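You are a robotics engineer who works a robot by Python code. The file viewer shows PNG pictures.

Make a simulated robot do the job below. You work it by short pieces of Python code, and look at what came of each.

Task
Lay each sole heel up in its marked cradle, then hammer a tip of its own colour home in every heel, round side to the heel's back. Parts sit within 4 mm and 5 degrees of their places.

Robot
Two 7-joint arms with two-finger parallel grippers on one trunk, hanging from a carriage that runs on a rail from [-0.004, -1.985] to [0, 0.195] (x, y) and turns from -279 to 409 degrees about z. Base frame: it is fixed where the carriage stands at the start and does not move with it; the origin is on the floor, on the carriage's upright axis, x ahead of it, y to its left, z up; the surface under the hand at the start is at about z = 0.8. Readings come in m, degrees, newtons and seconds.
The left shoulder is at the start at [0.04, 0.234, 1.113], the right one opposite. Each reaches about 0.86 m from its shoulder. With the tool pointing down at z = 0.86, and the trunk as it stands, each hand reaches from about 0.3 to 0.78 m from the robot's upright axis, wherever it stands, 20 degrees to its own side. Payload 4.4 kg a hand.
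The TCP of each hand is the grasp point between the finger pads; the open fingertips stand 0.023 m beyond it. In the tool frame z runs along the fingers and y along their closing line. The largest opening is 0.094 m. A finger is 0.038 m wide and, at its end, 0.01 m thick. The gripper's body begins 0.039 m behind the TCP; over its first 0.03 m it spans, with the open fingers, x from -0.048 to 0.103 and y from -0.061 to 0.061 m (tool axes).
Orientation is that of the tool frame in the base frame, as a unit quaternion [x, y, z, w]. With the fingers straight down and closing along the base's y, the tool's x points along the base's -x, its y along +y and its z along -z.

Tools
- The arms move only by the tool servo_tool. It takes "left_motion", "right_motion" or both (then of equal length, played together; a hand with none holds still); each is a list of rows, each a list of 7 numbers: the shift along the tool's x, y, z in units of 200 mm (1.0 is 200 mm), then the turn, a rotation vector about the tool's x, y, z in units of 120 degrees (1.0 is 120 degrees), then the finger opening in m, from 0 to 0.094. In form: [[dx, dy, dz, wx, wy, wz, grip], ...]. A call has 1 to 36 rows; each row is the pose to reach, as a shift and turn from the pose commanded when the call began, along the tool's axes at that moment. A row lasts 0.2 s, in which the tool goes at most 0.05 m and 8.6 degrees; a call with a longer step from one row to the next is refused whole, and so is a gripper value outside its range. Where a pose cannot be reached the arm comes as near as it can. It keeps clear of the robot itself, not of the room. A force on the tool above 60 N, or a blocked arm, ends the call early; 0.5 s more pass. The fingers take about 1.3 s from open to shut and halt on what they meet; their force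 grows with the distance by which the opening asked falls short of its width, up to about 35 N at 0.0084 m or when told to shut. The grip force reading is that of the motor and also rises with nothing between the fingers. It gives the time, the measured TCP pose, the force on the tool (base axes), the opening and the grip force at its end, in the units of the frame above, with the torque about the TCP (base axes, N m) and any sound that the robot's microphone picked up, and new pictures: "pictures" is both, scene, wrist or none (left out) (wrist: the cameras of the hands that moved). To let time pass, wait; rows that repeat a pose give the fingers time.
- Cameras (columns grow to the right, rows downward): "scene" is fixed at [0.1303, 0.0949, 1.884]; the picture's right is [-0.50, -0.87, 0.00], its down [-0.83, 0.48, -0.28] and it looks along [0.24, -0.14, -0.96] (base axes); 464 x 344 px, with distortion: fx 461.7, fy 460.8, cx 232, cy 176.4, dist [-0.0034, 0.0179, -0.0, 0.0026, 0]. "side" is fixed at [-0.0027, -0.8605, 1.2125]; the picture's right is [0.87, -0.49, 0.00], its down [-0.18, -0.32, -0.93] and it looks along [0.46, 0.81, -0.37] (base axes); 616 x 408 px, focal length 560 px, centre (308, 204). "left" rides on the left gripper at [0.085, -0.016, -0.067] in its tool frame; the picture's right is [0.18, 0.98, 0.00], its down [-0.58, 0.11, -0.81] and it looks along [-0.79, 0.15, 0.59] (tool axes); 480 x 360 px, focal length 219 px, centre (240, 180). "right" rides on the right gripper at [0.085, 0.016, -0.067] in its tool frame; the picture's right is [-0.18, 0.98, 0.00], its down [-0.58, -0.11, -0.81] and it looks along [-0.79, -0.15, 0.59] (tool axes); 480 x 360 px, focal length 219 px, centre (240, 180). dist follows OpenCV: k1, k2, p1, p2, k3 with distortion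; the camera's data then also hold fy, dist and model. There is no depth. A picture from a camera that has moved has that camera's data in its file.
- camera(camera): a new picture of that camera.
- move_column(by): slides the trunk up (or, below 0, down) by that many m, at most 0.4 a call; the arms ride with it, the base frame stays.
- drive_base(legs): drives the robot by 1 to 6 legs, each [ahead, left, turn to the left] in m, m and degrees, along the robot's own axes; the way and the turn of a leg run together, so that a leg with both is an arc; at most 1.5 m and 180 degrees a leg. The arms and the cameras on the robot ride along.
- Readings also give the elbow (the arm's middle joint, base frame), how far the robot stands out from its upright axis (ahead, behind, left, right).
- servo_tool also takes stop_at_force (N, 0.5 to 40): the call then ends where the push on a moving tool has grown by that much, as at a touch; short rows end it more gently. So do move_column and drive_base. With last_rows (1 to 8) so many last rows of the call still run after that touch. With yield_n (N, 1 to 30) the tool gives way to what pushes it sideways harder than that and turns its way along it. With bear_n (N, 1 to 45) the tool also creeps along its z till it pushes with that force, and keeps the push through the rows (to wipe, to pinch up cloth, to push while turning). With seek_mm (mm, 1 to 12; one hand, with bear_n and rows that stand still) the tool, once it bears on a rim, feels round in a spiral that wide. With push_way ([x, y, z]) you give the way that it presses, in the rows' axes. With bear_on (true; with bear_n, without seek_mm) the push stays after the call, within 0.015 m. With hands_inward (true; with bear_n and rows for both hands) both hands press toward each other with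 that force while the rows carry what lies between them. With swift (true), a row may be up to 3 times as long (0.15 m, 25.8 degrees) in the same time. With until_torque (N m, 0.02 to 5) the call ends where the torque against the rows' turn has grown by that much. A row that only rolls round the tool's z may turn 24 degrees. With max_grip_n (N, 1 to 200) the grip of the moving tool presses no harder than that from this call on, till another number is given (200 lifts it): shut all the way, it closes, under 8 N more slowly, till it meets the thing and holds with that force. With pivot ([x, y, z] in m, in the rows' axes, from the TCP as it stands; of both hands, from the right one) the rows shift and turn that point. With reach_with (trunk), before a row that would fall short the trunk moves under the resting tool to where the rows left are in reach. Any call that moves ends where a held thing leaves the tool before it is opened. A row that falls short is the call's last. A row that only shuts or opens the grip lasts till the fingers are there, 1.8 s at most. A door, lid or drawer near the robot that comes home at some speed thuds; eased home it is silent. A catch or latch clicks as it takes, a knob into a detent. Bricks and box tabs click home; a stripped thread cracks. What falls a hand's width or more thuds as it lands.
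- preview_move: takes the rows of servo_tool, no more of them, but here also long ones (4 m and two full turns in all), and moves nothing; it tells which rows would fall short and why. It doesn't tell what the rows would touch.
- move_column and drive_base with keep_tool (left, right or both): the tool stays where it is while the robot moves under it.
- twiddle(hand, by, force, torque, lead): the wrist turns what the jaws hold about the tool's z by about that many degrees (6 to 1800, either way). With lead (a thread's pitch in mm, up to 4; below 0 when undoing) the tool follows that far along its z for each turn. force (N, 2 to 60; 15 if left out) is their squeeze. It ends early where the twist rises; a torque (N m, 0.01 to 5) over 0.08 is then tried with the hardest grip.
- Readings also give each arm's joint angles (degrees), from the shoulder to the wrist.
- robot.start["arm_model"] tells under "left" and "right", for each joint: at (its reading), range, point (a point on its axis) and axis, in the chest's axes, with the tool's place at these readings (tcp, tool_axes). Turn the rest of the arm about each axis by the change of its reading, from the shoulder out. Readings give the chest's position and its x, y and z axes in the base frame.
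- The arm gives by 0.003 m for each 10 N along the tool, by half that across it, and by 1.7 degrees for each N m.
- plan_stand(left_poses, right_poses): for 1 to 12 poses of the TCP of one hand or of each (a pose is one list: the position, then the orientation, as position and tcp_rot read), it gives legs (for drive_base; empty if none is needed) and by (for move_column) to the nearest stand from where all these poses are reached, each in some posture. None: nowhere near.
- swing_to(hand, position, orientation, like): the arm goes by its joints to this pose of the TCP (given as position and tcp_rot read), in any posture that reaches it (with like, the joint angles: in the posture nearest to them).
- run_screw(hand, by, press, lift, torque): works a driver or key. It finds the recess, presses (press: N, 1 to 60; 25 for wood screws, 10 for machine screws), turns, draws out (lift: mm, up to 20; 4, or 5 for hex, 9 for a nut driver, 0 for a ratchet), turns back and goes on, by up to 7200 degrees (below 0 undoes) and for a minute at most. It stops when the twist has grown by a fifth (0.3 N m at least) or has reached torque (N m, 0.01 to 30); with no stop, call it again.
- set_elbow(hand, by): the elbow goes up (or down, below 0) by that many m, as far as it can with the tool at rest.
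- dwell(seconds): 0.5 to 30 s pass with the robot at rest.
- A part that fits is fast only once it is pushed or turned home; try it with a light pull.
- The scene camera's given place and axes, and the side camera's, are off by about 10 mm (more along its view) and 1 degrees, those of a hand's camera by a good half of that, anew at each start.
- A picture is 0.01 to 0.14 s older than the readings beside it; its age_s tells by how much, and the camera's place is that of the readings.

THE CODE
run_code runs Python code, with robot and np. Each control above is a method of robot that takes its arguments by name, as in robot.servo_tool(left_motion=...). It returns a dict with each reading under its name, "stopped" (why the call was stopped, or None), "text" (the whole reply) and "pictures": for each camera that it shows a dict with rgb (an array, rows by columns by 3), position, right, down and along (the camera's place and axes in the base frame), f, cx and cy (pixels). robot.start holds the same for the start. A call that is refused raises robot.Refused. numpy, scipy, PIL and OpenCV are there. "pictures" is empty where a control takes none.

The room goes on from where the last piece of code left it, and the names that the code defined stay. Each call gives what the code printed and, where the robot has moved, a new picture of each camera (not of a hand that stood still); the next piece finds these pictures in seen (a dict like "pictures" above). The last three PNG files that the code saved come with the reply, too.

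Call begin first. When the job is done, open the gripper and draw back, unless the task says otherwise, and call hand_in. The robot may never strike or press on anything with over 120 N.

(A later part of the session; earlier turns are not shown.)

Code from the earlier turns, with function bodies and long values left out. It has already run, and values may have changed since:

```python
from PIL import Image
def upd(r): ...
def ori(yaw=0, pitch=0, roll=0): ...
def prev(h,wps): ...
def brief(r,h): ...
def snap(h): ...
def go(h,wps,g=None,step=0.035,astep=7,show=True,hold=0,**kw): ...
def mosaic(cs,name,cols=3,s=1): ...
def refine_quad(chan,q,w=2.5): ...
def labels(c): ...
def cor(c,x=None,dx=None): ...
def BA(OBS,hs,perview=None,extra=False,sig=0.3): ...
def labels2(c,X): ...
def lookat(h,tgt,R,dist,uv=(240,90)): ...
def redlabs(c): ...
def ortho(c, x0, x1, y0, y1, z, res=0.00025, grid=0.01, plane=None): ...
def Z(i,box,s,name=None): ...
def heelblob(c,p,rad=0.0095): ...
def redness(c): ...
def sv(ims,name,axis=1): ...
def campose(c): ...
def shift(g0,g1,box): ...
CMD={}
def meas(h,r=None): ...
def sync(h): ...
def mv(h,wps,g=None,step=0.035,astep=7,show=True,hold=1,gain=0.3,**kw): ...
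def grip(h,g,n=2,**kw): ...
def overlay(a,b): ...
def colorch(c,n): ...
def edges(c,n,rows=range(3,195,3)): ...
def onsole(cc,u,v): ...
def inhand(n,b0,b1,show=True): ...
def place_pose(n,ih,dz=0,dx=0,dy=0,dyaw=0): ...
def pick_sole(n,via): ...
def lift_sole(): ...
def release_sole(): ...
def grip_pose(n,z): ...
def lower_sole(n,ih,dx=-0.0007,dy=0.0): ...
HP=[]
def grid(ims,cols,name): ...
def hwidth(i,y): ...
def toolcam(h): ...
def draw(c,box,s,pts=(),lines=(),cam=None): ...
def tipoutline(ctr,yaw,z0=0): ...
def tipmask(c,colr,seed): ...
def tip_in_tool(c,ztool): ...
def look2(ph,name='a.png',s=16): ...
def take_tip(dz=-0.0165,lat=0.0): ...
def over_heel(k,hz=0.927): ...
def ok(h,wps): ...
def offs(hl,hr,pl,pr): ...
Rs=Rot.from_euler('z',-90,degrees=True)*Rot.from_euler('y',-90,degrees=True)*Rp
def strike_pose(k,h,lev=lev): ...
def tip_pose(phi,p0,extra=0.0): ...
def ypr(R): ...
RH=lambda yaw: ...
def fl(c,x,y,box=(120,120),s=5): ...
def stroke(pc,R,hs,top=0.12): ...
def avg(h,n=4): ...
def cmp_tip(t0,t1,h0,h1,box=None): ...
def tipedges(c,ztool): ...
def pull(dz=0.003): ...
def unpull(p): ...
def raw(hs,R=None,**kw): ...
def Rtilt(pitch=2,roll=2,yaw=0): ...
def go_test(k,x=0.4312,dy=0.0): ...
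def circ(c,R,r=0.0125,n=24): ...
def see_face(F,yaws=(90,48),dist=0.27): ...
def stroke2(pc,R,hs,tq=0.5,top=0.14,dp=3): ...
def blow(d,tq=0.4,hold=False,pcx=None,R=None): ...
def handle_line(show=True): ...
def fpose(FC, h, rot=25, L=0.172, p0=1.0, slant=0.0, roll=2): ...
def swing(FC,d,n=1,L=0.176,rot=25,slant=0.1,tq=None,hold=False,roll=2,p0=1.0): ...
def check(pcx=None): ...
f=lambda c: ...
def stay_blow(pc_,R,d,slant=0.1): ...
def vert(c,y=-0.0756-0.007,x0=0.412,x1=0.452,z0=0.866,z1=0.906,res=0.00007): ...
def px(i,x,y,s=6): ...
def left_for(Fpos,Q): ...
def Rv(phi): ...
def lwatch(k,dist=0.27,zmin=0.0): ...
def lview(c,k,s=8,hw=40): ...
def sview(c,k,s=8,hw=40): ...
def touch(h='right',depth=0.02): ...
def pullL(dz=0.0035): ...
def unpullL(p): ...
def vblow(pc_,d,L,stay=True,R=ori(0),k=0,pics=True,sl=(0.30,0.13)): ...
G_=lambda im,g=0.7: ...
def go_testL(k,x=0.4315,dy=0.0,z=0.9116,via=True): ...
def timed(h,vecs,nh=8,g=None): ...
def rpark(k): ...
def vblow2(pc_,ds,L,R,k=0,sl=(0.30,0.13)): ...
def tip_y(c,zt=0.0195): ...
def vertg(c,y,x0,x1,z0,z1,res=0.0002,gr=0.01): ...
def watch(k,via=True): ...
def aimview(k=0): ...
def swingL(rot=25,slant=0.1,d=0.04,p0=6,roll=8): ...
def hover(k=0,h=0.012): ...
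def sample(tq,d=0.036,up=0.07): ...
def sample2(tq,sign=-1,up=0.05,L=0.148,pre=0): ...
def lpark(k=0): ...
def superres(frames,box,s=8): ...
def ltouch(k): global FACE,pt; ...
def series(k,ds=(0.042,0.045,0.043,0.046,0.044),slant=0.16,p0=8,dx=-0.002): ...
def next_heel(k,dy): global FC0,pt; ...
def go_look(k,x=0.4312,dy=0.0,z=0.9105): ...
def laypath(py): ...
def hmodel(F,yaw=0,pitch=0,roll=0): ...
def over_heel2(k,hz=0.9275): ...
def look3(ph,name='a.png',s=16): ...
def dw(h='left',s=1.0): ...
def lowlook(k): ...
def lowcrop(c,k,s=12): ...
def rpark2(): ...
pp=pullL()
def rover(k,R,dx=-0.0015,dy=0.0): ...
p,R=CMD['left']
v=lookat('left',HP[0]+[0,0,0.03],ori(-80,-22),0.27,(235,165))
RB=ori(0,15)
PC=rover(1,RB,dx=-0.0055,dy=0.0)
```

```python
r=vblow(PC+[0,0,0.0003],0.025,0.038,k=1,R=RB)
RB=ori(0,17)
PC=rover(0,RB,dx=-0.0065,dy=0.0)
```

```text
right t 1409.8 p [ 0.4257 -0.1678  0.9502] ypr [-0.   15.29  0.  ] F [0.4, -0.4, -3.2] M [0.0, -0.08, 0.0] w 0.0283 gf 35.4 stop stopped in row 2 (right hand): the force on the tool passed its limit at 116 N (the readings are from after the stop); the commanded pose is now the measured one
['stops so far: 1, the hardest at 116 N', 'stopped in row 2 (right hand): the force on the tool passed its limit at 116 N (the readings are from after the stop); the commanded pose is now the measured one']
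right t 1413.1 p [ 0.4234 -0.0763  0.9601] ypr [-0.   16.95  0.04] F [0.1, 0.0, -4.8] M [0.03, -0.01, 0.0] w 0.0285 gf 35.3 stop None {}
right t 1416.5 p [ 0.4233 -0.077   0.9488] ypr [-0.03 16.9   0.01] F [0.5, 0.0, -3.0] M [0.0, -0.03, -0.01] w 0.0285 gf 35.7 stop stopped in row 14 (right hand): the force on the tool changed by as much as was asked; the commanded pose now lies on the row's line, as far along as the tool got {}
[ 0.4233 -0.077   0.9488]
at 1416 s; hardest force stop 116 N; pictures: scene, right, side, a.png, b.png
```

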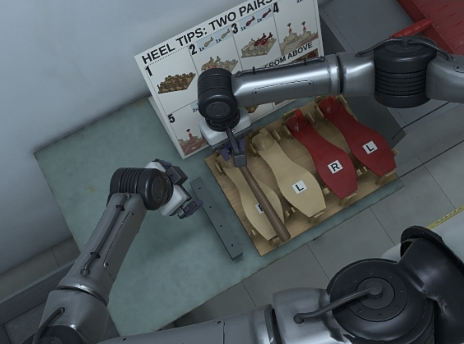

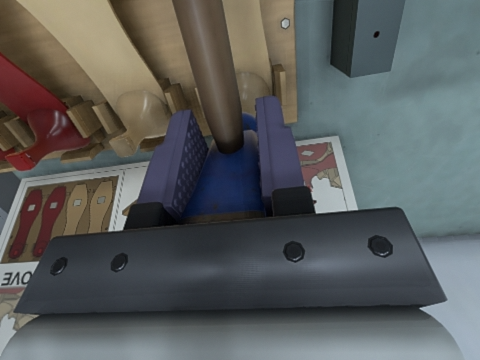

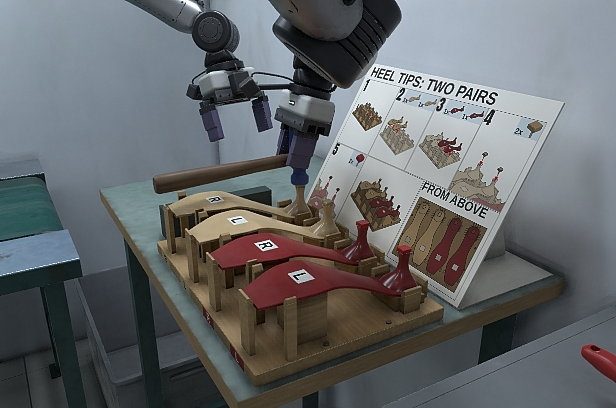

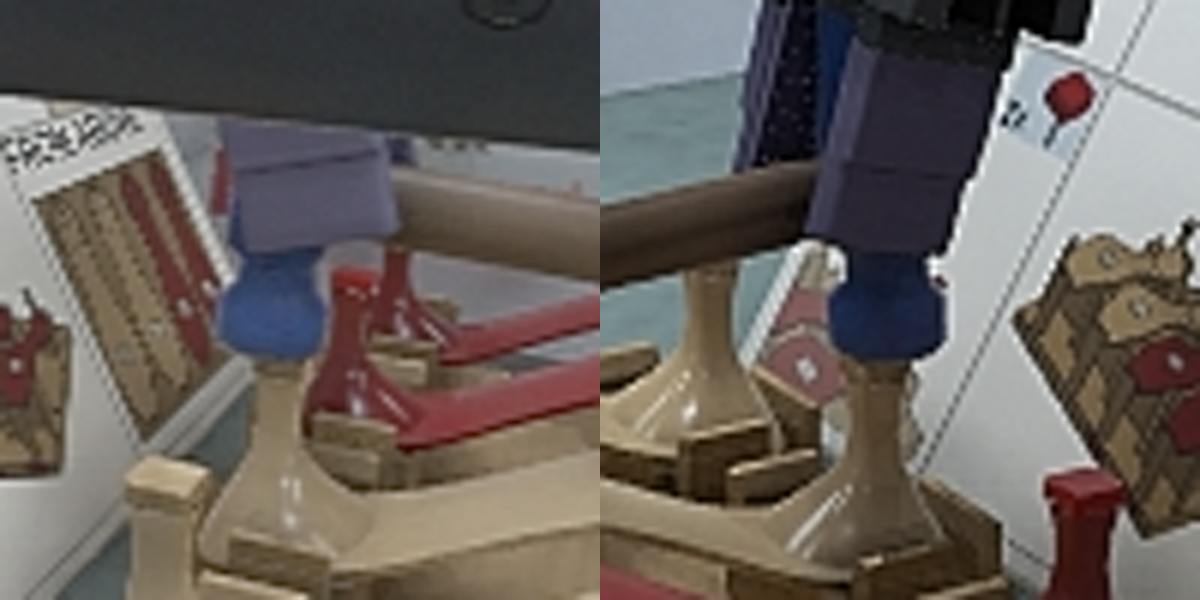

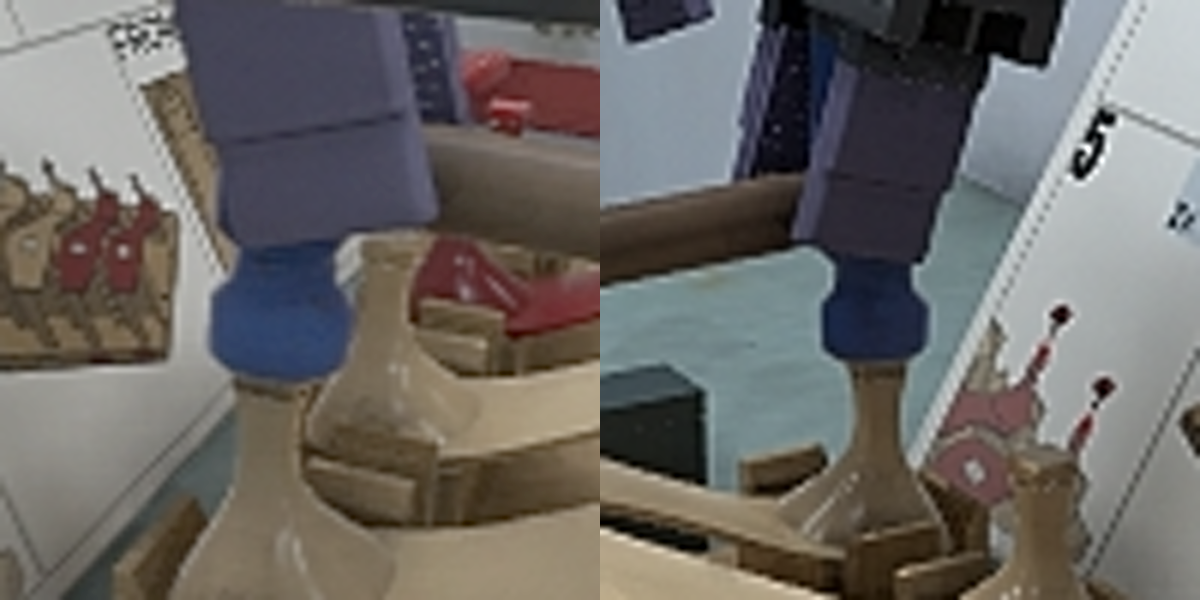

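```python
p,R=CMD['right']
mv('right',[(p+[0,0,0.02],R),(p+[0,0,0.08],R)],step=0.012,hold=1)
w=[([0.43,-0.30,1.06],R),([0.44,-0.50,1.10],R)]
if ok('right',w): mv('right',w,step=0.025,hold=1)
p,R=CMD['left'];mv('left',[([p[0],p[1],1.0],R),([0.41,-0.05,1.0],ori(-45,-8))],step=0.025,hold=1)
c=go_testL(1,x=0.4315,dy=-0.0008,z=0.9108,via=False)
Image.fromarray(tipedges(c,0.0202)).save('c.png')
```

```text
right t 1418.3 p [ 0.4241 -0.0763  1.0298] ypr [ 0.02 16.94  0.  ] F [0.0, -0.6, -4.3] M [-0.04, -0.06, -0.02] w 0.0285 gf 35.7 stop None {}
right t 1422.7 p [ 0.4409 -0.4992  1.1009] ypr [-0.03 16.88  0.03] F [0.0, 0.4, -5.0] M [0.01, -0.05, -0.02] w 0.0285 gf 35.6 stop None {}
left t 1424.9 p [ 0.4084 -0.0503  1.0001] ypr [-45.    -7.94   0.54] F [1.0, 0.7, -0.3] M [0.03, -0.01, 0.01] w 0.0941 gf 0.1 stop None {}
left t 1428.4 p [ 0.4313 -0.1685  0.9296] ypr [ 0.3  -0.01 -0.03] F [-0.2, 0.0, 0.2] M [-0.01, -0.01, 0.01] w 0.0459 gf 0.1 stop None {}
left t 1432.3 p [ 0.4324 -0.1697  0.911 ] ypr [-0.12  0.17  0.11] F [-0.2, 0.8, 0.5] M [-0.01, 0.03, -0.01] w 0.0266 gf 0.1 stop None {}
at 1432 s; pictures: scene, right, left, side, c.png
```

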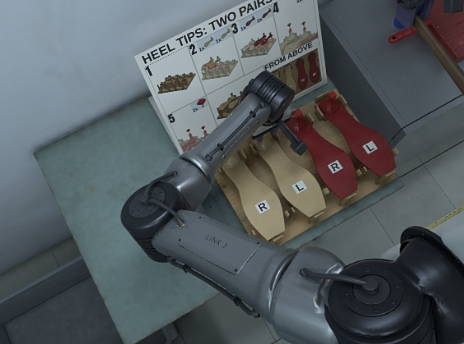

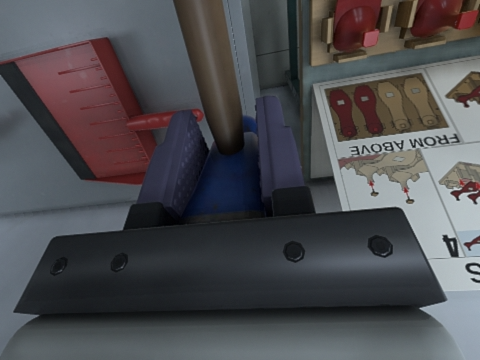

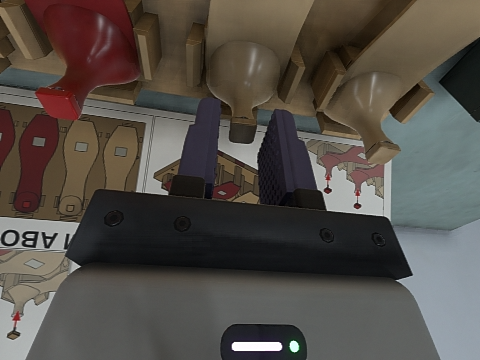

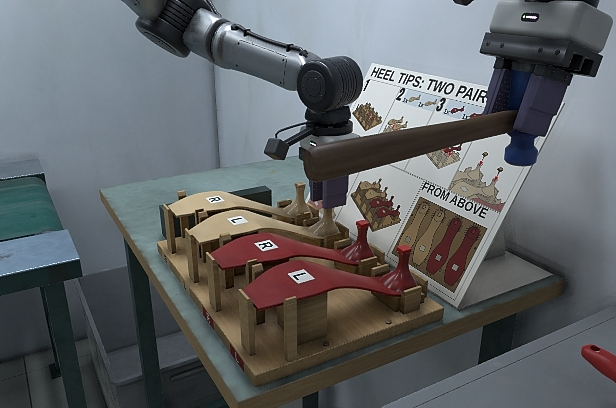

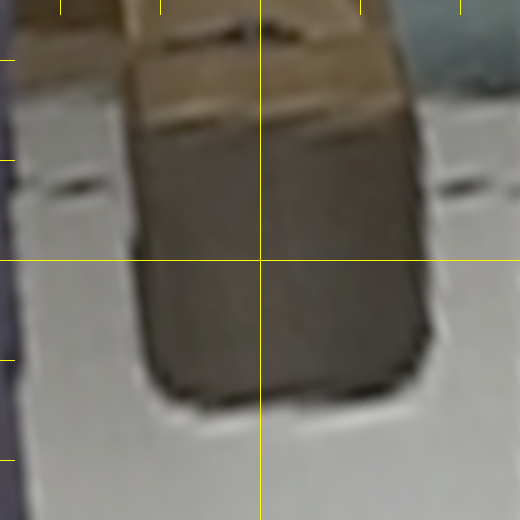

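```python
pp=pullL()
```

```text
left t 1433.6 p [ 0.4309 -0.1679  0.9112] ypr [-0.   -0.11 -0.11] F [0.3, -0.3, -0.9] M [-0.03, -0.01, 0.0] w 0.0145 gf 9.1 stop None
left t 1435.8 p [ 0.4328 -0.1696  0.9141] ypr [-0.09 -0.1  -0.06] F [-0.7, 1.4, 0.1] M [-0.02, 0.03, 0.03] w 0.0145 gf 9.1 stop None {}
at 1436 s; pictures: scene, left, side, a.png, b.png
```

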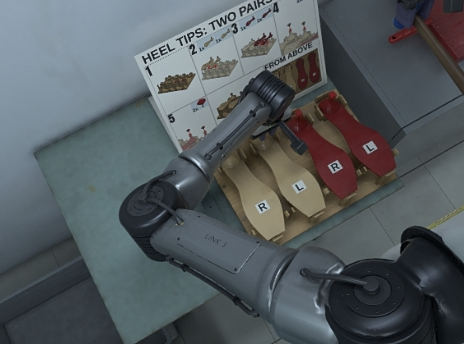

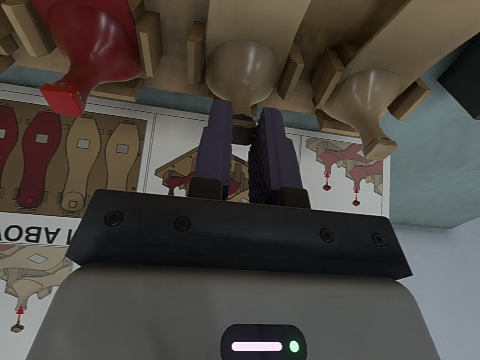

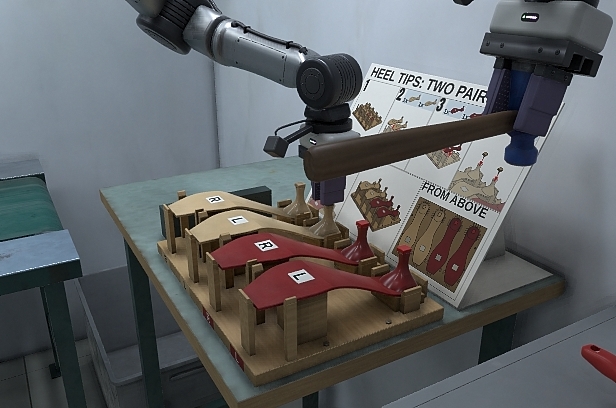

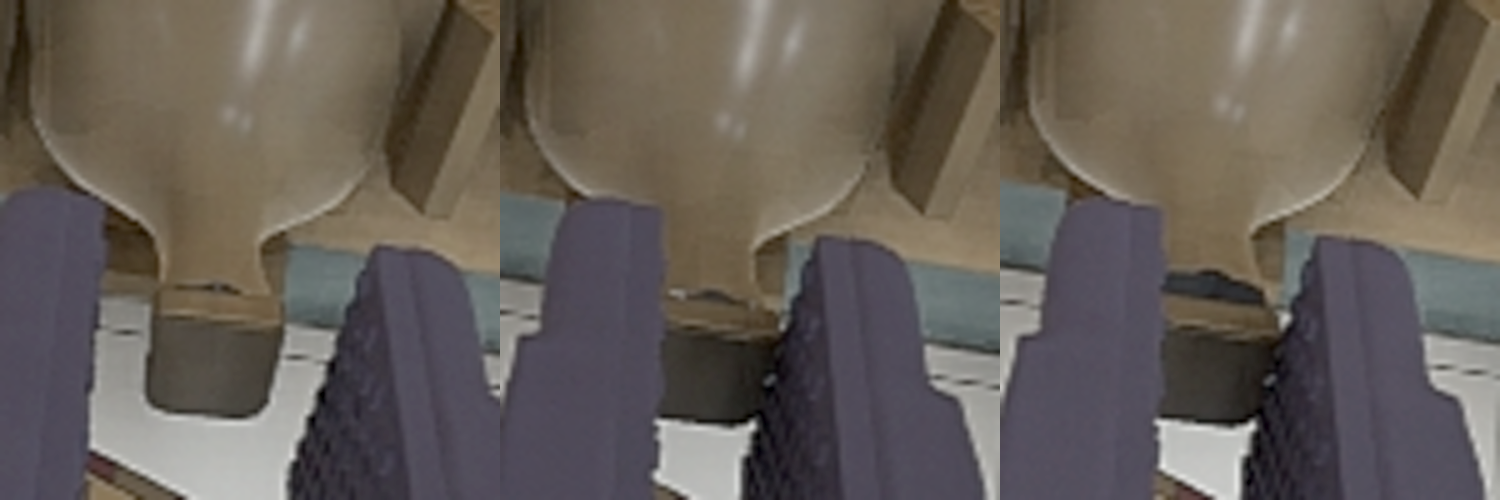

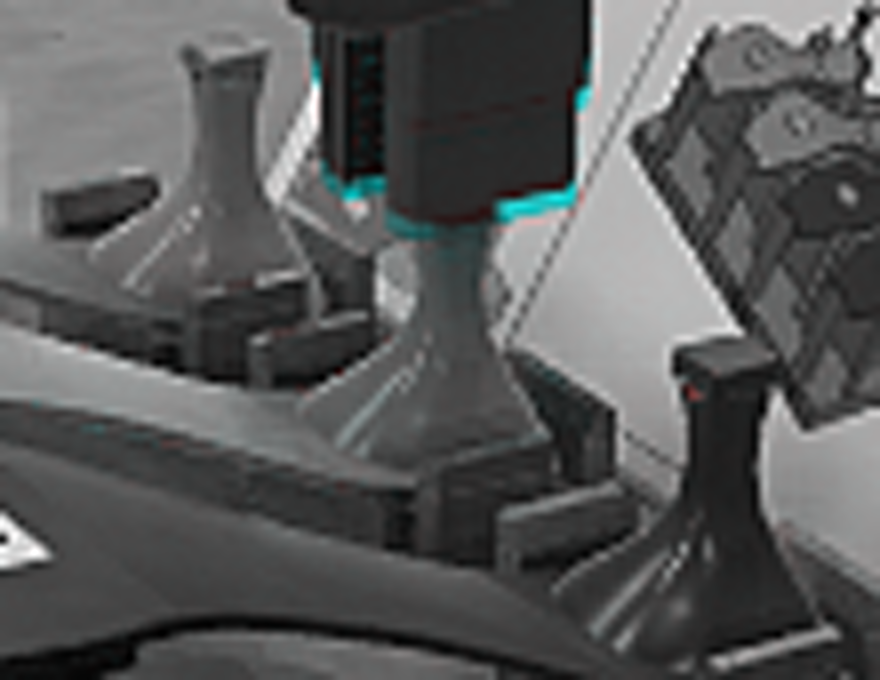

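```python
a=unpullL(pp);ims={1:tipedges(a,0.0202)}
def lookL(k,z=0.9125):
    y=HP[k][1]-0.0012;p,R=CMD['left']
    w=[([p[0],p[1],max(p[2],0.96)],R),([0.4315,y,0.96],ori(0)),([0.4315,y,0.93],ori(0))]
    if not ok('left',w): return
    mv('left',w,g=0.034,step=0.02,hold=2,show=False)
    r=mv('left',[([0.4315,y,z],ori(0))],step=0.002,stop_at_force=3,hold=2,gain=0)
    c=avg('left',3);return c,tipedges(c,meas('left')[0][2]-0.8903)
for k in (0,2,3):
    c,ims[k]=lookL(k)
grid([ims[k] for k in range(4)],2,'a.png')
p,R=CMD['left'];mv('left',[([p[0],p[1],0.99],R)],step=0.012,hold=1)
```

```text
left t 1438.0 p [ 0.4324 -0.1691  0.9108] ypr [-0.   -0.07  0.01] F [0.3, -0.9, 0.5] M [0.01, -0.01, -0.01] w 0.0145 gf 8.9 stop None {}
left t 1439.0 p [ 0.4326 -0.1684  0.911 ] ypr [-0.    0.   -0.11] F [-0.1, 0.0, 0.8] M [-0.01, -0.02, 0.02] w 0.0264 gf 0.2 stop None
left t 1441.1 p [ 0.4322 -0.1691  0.9715] ypr [ 0.06 -0.02 -0.04] F [-0.1, 0.4, 0.8] M [0.03, 0.0, 0.0] w 0.0264 gf 0.1 stop None {}
left t 1446.1 p [ 0.4319 -0.0785  0.9121] ypr [ 0.02 -0.01 -0.1 ] F [-0.3, 1.1, 0.2] M [0.01, 0.02, 0.0] w 0.034 gf 0.1 stop None {}
left t 1452.4 p [ 0.4318 -0.2627  0.912 ] ypr [0.03 0.02 0.  ] F [-0.3, -0.3, 0.0] M [0.04, 0.01, 0.0] w 0.034 gf 0.1 stop None {}
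left t 1457.3 p [ 0.4317 -0.3565  0.912 ] ypr [ 0.05 -0.04 -0.1 ] F [-0.9, -0.4, 0.5] M [0.01, 0.01, -0.02] w 0.034 gf 0.0 stop None {}
left t 1459.3 p [ 0.4329 -0.3569  0.9896] ypr [-0.01 -0.04 -0.03] F [-0.1, -0.4, 0.4] M [-0.01, -0.02, 0.01] w 0.034 gf 0.0 stop None {}
at 1459 s; pictures: scene, left, side, a.png
```

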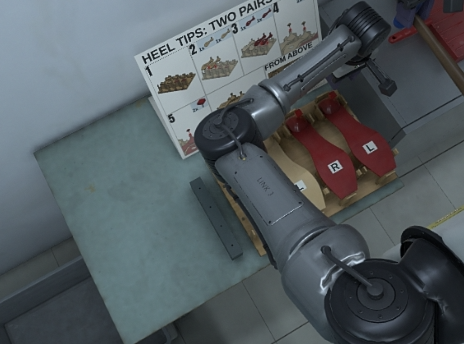

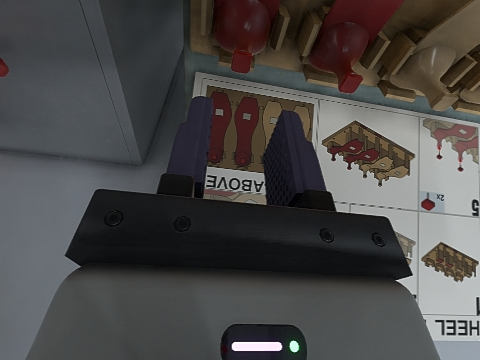

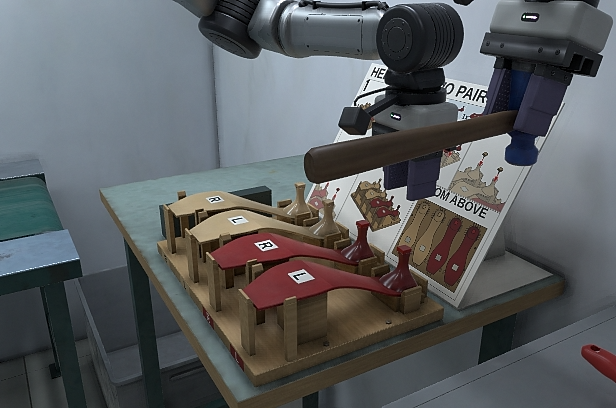

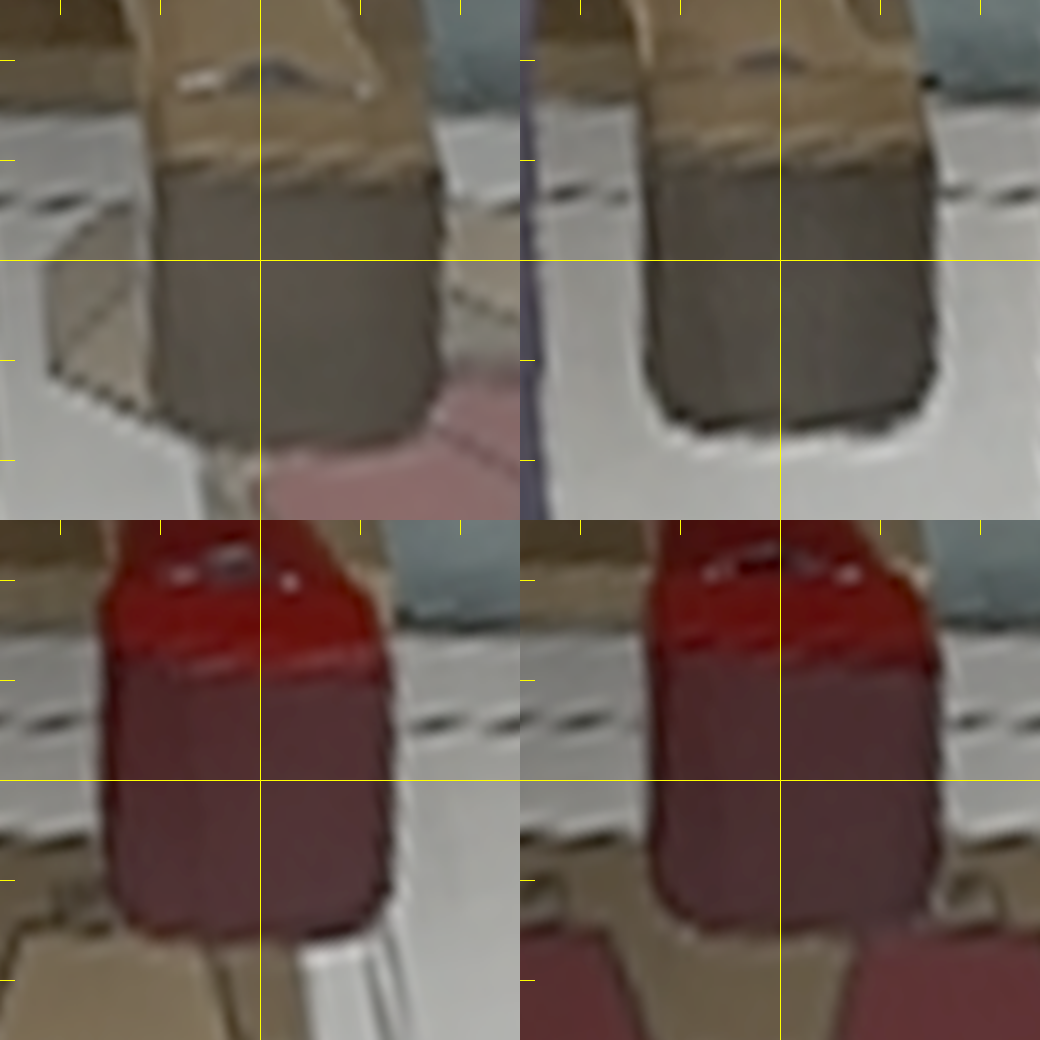

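```python
w=[([0.42,-0.2,1.05],ori(0)),([0.37,0.02,1.14],ori(0))]
if ok('left',w): mv('left',w,g=0.06,step=0.03,hold=1)
r=upd(robot.drive_base(legs=[[0,0.21,0]]));print(r['robot x, y, heading'],r['stopped']);sync('left');sync('right')
r=upd(robot.swing_to(hand='left',position=[0.34,0.25,1.13],orientation=list(Rs.as_quat()),like=[32,69,-77,105,-14,50,145]));sync('left');print(r['text'])
```

```text
left t 1462.8 p [0.3695 0.0191 1.14  ] ypr [-0.08 -0.02 -0.11] F [0.0, 0.8, 0.0] M [0.03, -0.02, 0.06] w 0.0604 gf 0.0 stop None {}
[0.0008, -0.0649, -0.3] None
time: 1469.0
left_position: [0.3411, 0.2509, 1.1302]
left_tcp_rot: [-0.003, 0.708, -0.706, -0.001]
left_ft_force: [0.0, 0.0, -0.3]
left_moment: [0.03, 0.03, 0.0]
left_grip_width: 0.0604
left_grip_force: 0.1
left_joint angles: [38.6, 83.0, -75.3, 110.5, -1.9, 62.4, 144.2]
left_elbow: [0.0942, 0.5351, 1.3122]
right_position: [0.4412, -0.2917, 1.1006]
right_tcp_rot: [0.001, 0.989, 0.001, -0.147]
right_ft_force: [-0.5, 0.1, -5.2]
right_moment: [0.03, -0.03, -0.04]
right_grip_width: 0.0285
right_grip_force: 34.8
right_joint angles: [63.2, 46.5, -72.5, 108.3, 86.8, -101.9, 60.3]
right_elbow: [0.2904, -0.5529, 1.2461]
trunk travel left (down, up): [-0.505, 0.265]
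robot x, y, heading: [0.0008, -0.0644, -0.3]
stands out: [0.551, 0.094, 0.671, 0.562]
chest position: [-0.0002, -0.0665, 1.3644]
chest axes: [[1.0, -0.0038, -0.0002], [0.0038, 1.0, 0.0001], [0.0002, -0.0001, 1.0]]
stops so far: 1, the hardest at 116 N
at 1469 s; pictures: scene, right, left, side
```

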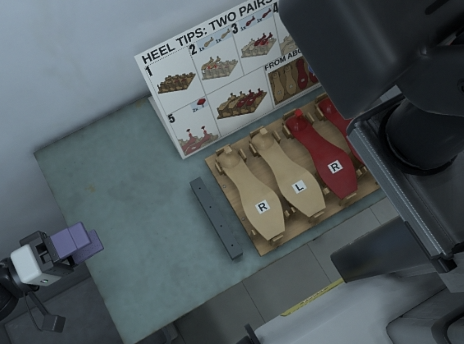

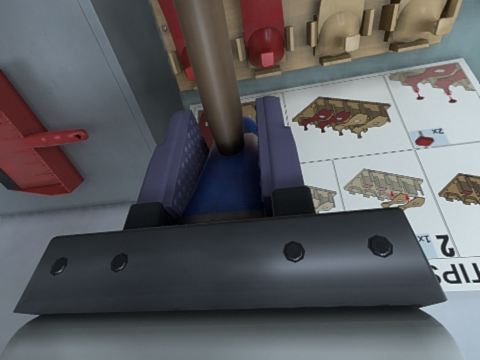

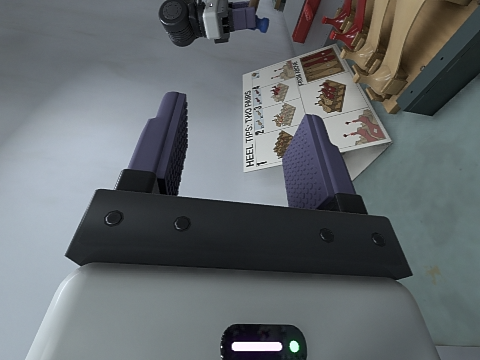

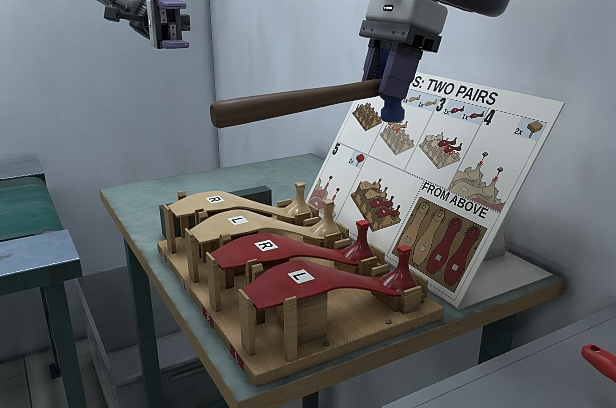

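```python
RB=ori(0,17)
w=[([0.41,-0.05,1.08],RB),([0.404,0.11,1.04],RB),([0.404,0.11,0.96],RB)]
if ok('right',w): mv('right',w,step=0.025,hold=2)
Rg=Rtilt(0,8)
w=[([0.30,0.23,1.03],Rg),([0.288,0.19,0.958],Rg)]
if ok('left',w): mv('left',w,g=0.06,step=0.02,hold=3)
lc=avg('left',2);sd=avg('side',2);sc=avg('scene',2)
hl=[np.array([x,0.11,0.9485]) for x in np.linspace(0.176,0.411,12)]
Image.fromarray(G_(draw(lc,np.array([90,0,390,220]),4,lines=[hl],pts=[[0.288,0.11,0.9485]]))).save('a.png')
Image.fromarray(G_(draw(sd,np.array([90,70,290,190]),6,lines=[hl]))).save('b.png')
Image.fromarray(G_(draw(sc,np.array([100,150,260,320]),6,lines=[hl]))).save('c.png')
```

```text
right t 1473.8 p [0.4033 0.1081 0.9584] ypr [-0.15 16.94  0.08] F [0.4, 0.2, -3.8] M [0.02, -0.06, -0.01] w 0.0285 gf 34.8 stop None {}
left t 1476.7 p [0.2873 0.1908 0.9568] ypr [-0.41  0.25  8.01] F [-0.5, -0.1, 0.2] M [0.01, 0.03, -0.03] w 0.0604 gf 0.0 stop None {}
at 1477 s; pictures: scene, right, left, side, a.png, b.png, c.png
```

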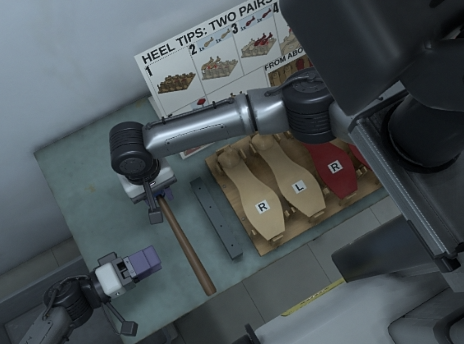

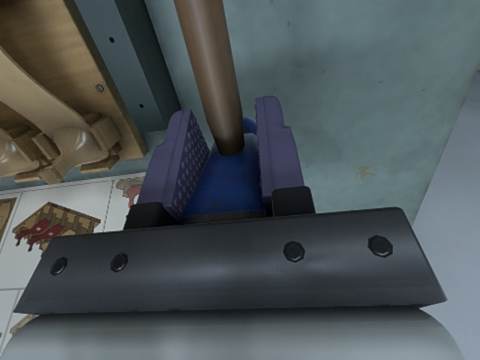

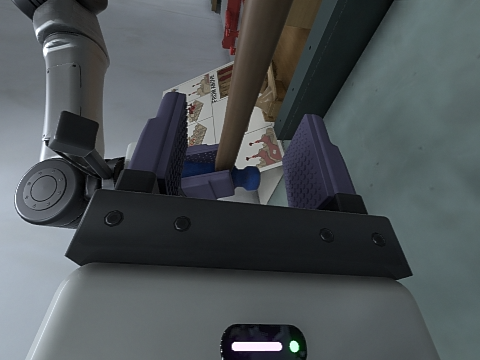

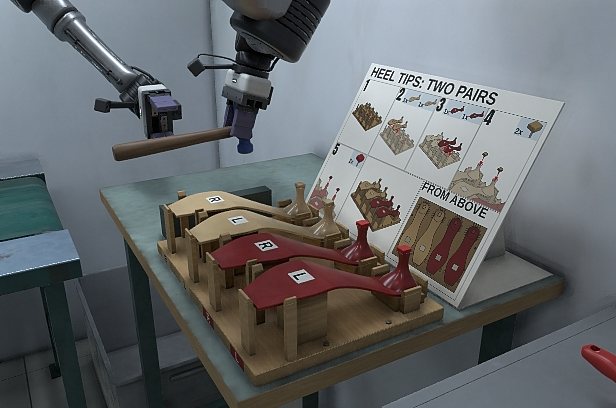

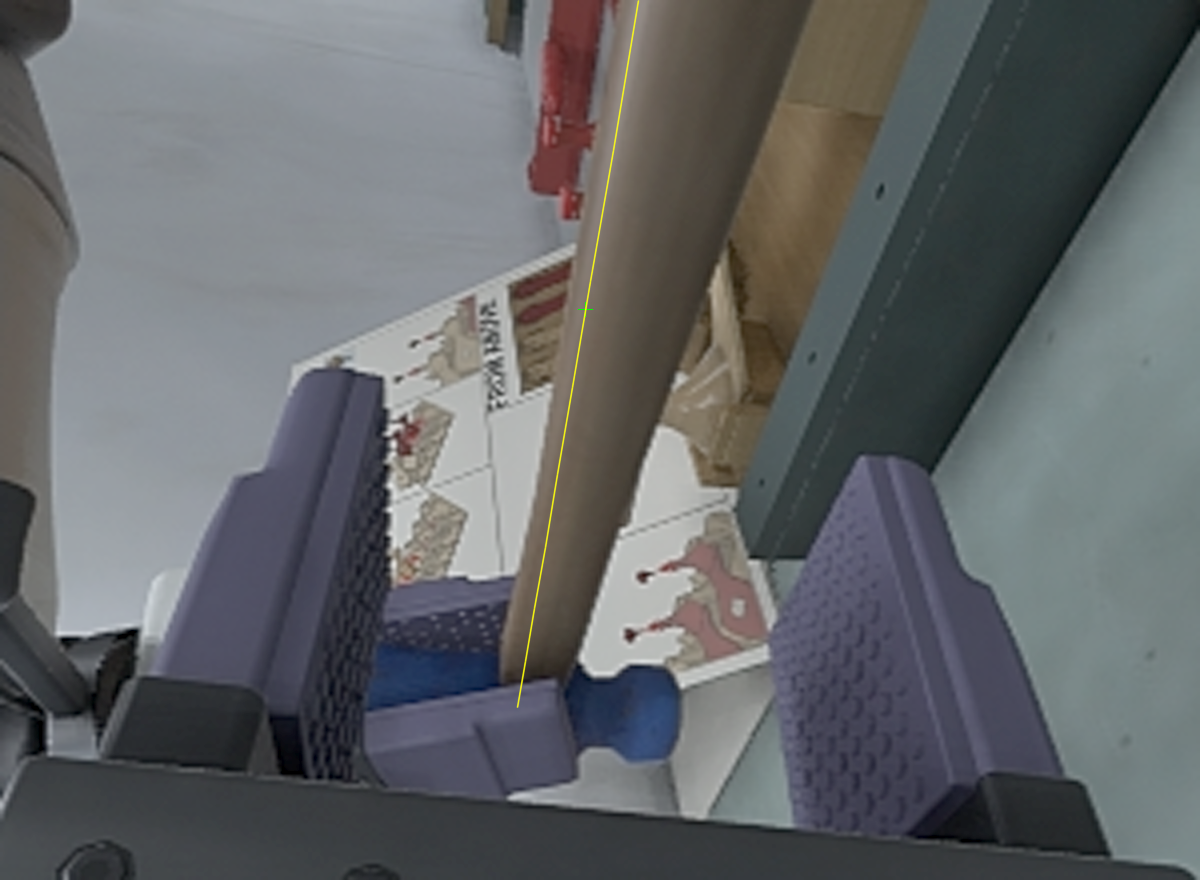

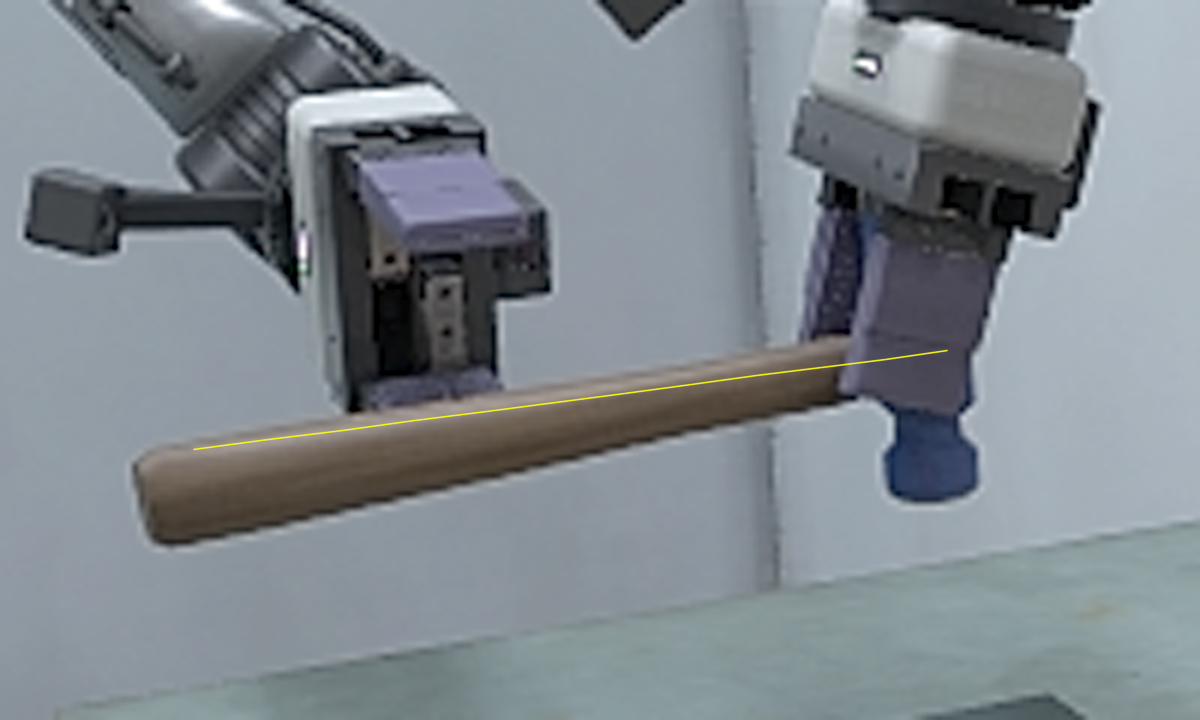

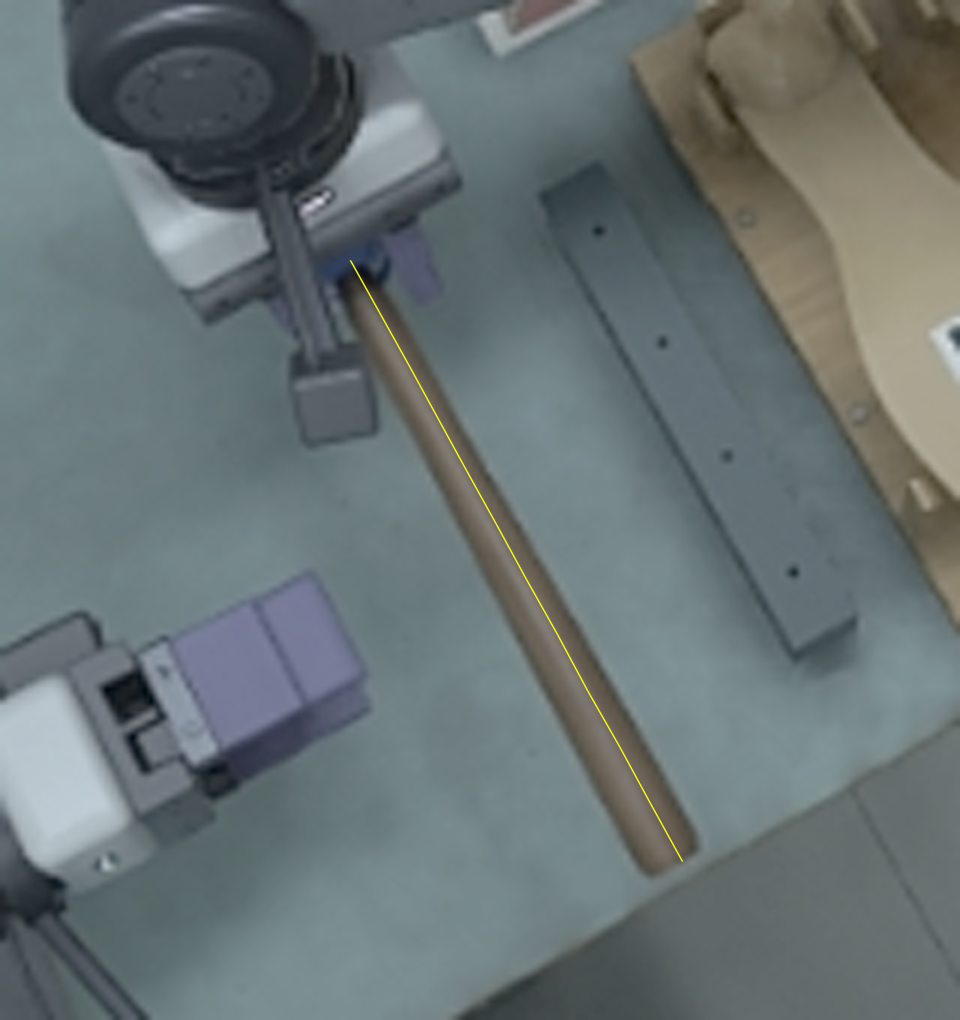

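```python
RB=ori(0,19.5)
mv('right',[([0.404,0.109,0.96],RB)],astep=1.5,hold=3)
lc=avg('left',2)
hl=[np.array([x,0.111,0.9445]) for x in np.linspace(0.176,0.411,12)]
Image.fromarray(G_(draw(lc,np.array([90,0,390,220]),4,lines=[hl],pts=[[0.288,0.111,0.9445]]))).save('a.png')
r=mv('left',[([0.288,0.16,0.951],Rg),([0.288,0.1155,0.945],Rg)],step=0.004,stop_at_force=3,hold=3)
lc=avg('left',2);Image.fromarray(G_(draw(lc,np.array([90,0,390,220]),4,lines=[hl],pts=[[0.288,0.111,0.9445]]))).save('b.png')
Z(snap('side'),(90,70,290,190),6,'c.png');
```

```text
right t 1477.8 p [0.4044 0.109  0.9591] ypr [-0.17 19.7  -0.  ] F [0.3, 1.0, -5.0] M [-0.02, -0.04, 0.03] w 0.0285 gf 35.2 stop None {}
left t 1482.6 p [0.2885 0.1157 0.9449] ypr [0.11 0.19 8.03] F [0.1, 0.8, -0.1] M [0.04, 0.05, 0.02] w 0.0604 gf 0.0 stop None {}
at 1483 s; pictures: scene, left, side, a.png, b.png, c.png
```

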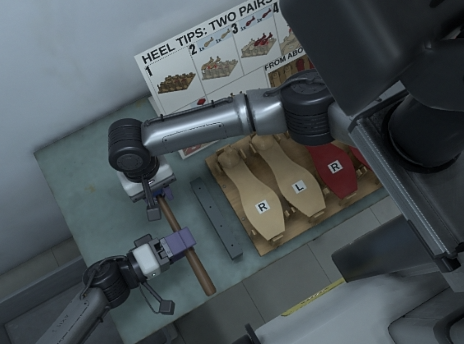

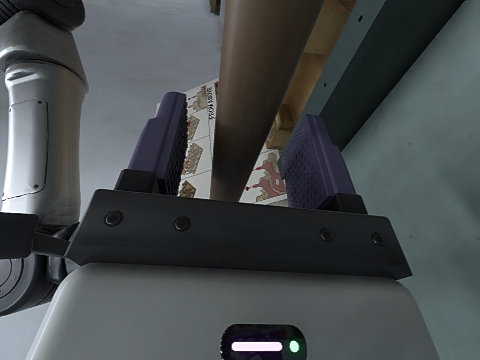

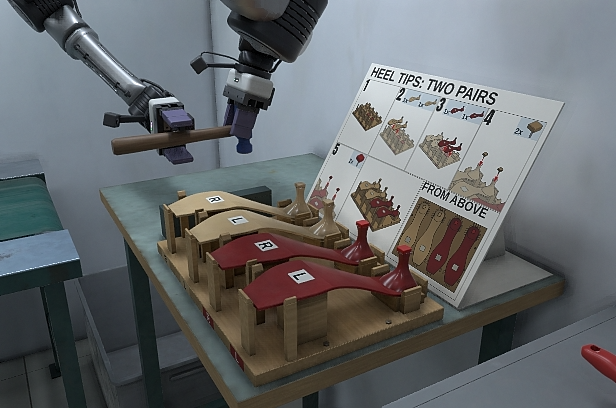

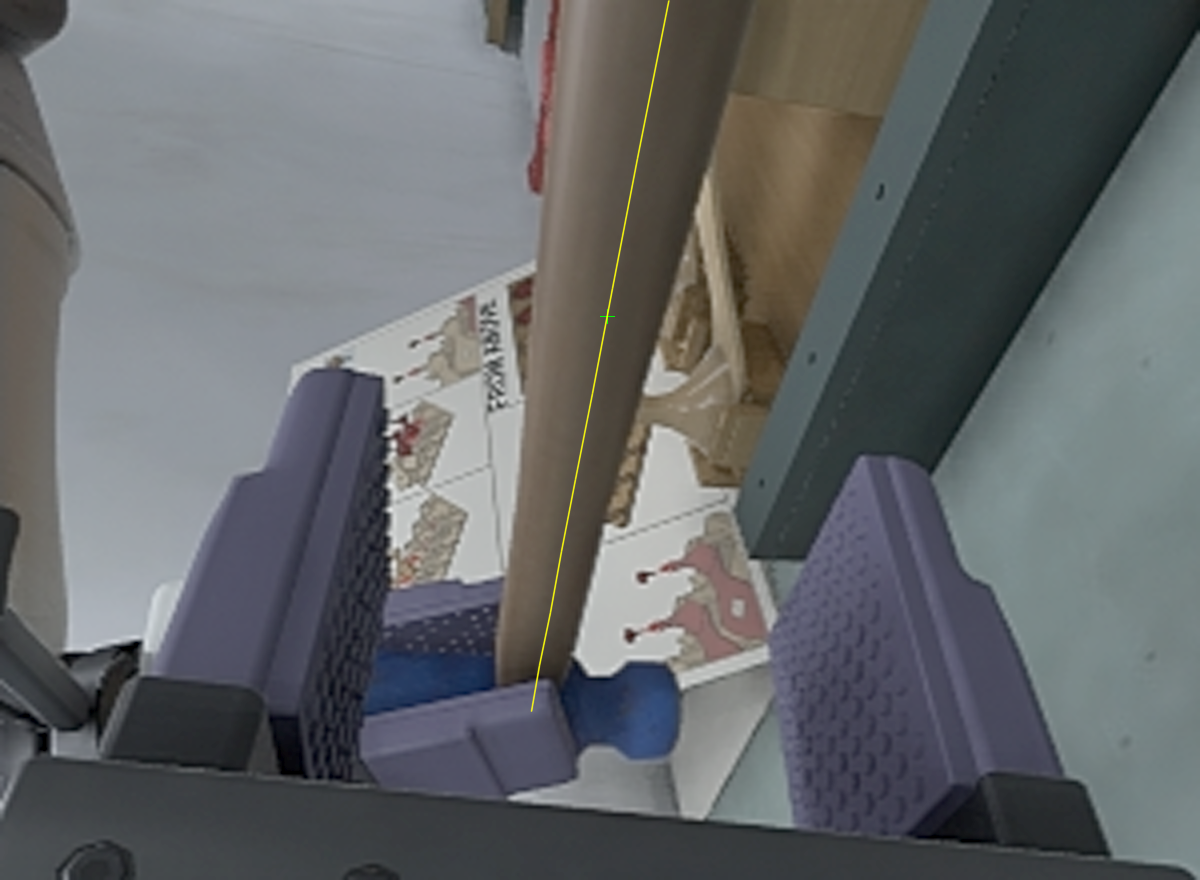

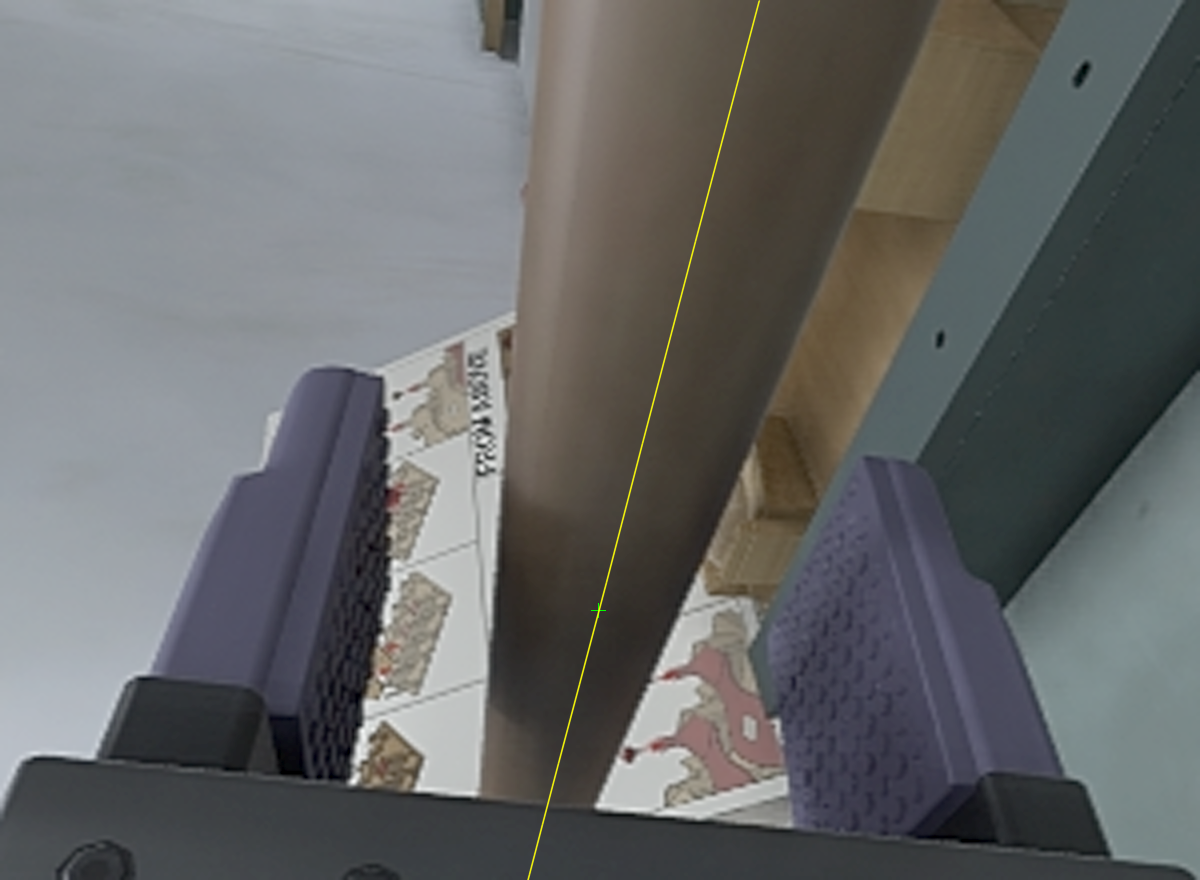

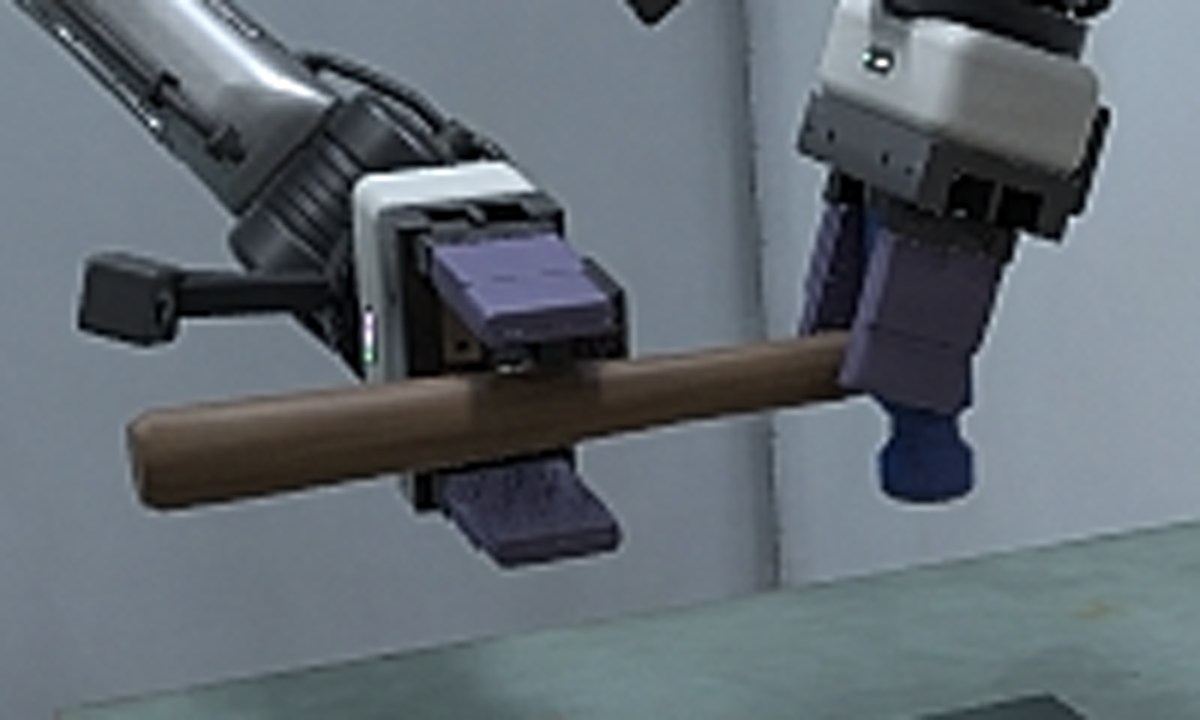

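```python
p,R=CMD['left'];mv('left',[(p+[0,0,0.0007],R)],hold=1,gain=0,show=False)
r=grip('left',0.0,n=4,max_grip_n=200);brief(r,'right')
rp,rR=meas('right');lp,lR=meas('left')
if 0.022<r['left_grip_width']<0.028 and r['left_grip_force']>30:
    r=grip('right',0.034,n=3);brief(r,'left')
    r=grip('right',0.046,n=3);brief(r,'left')
    sync('left');sync('right')
Z(snap('side'),(90,70,290,190),6,'c.png');
```

```text
left t 1485.1 p [0.2872 0.1144 0.9449] ypr [0.06 0.25 8.03] F [0.4, 0.6, 0.8] M [-0.01, -0.07, 0.02] w 0.0251 gf 35.1 stop None
right t 1485.1 p [0.4043 0.109  0.959 ] ypr [-0.11 19.7  -0.02] F [-1.1, -0.6, -5.3] M [0.0, -0.06, 0.02] w 0.0285 gf 35.6 stop None
right t 1486.3 p [0.4046 0.1087 0.9593] ypr [-0.11 19.7  -0.02] F [0.5, -0.3, 0.2] M [-0.01, -0.01, 0.0] w 0.0337 gf 0.0 stop None
left t 1486.3 p [0.2877 0.1145 0.9443] ypr [ 0.13 -0.72  8.03] F [-0.4, -0.1, 0.0] M [0.02, 0.5, 0.0] w 0.0251 gf 35.2 stop None
right t 1487.5 p [0.4039 0.1083 0.9595] ypr [-0.11 19.7  -0.02] F [0.0, 0.6, 1.1] M [0.0, -0.04, -0.04] w 0.0459 gf 0.0 stop None
left t 1487.5 p [0.2876 0.1146 0.9444] ypr [ 0.13 -0.72  7.95] F [-0.3, 0.1, 0.3] M [0.01, 0.5, -0.02] w 0.0251 gf 35.2 stop None
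at 1488 s; pictures: scene, right, left, side, c.png
```

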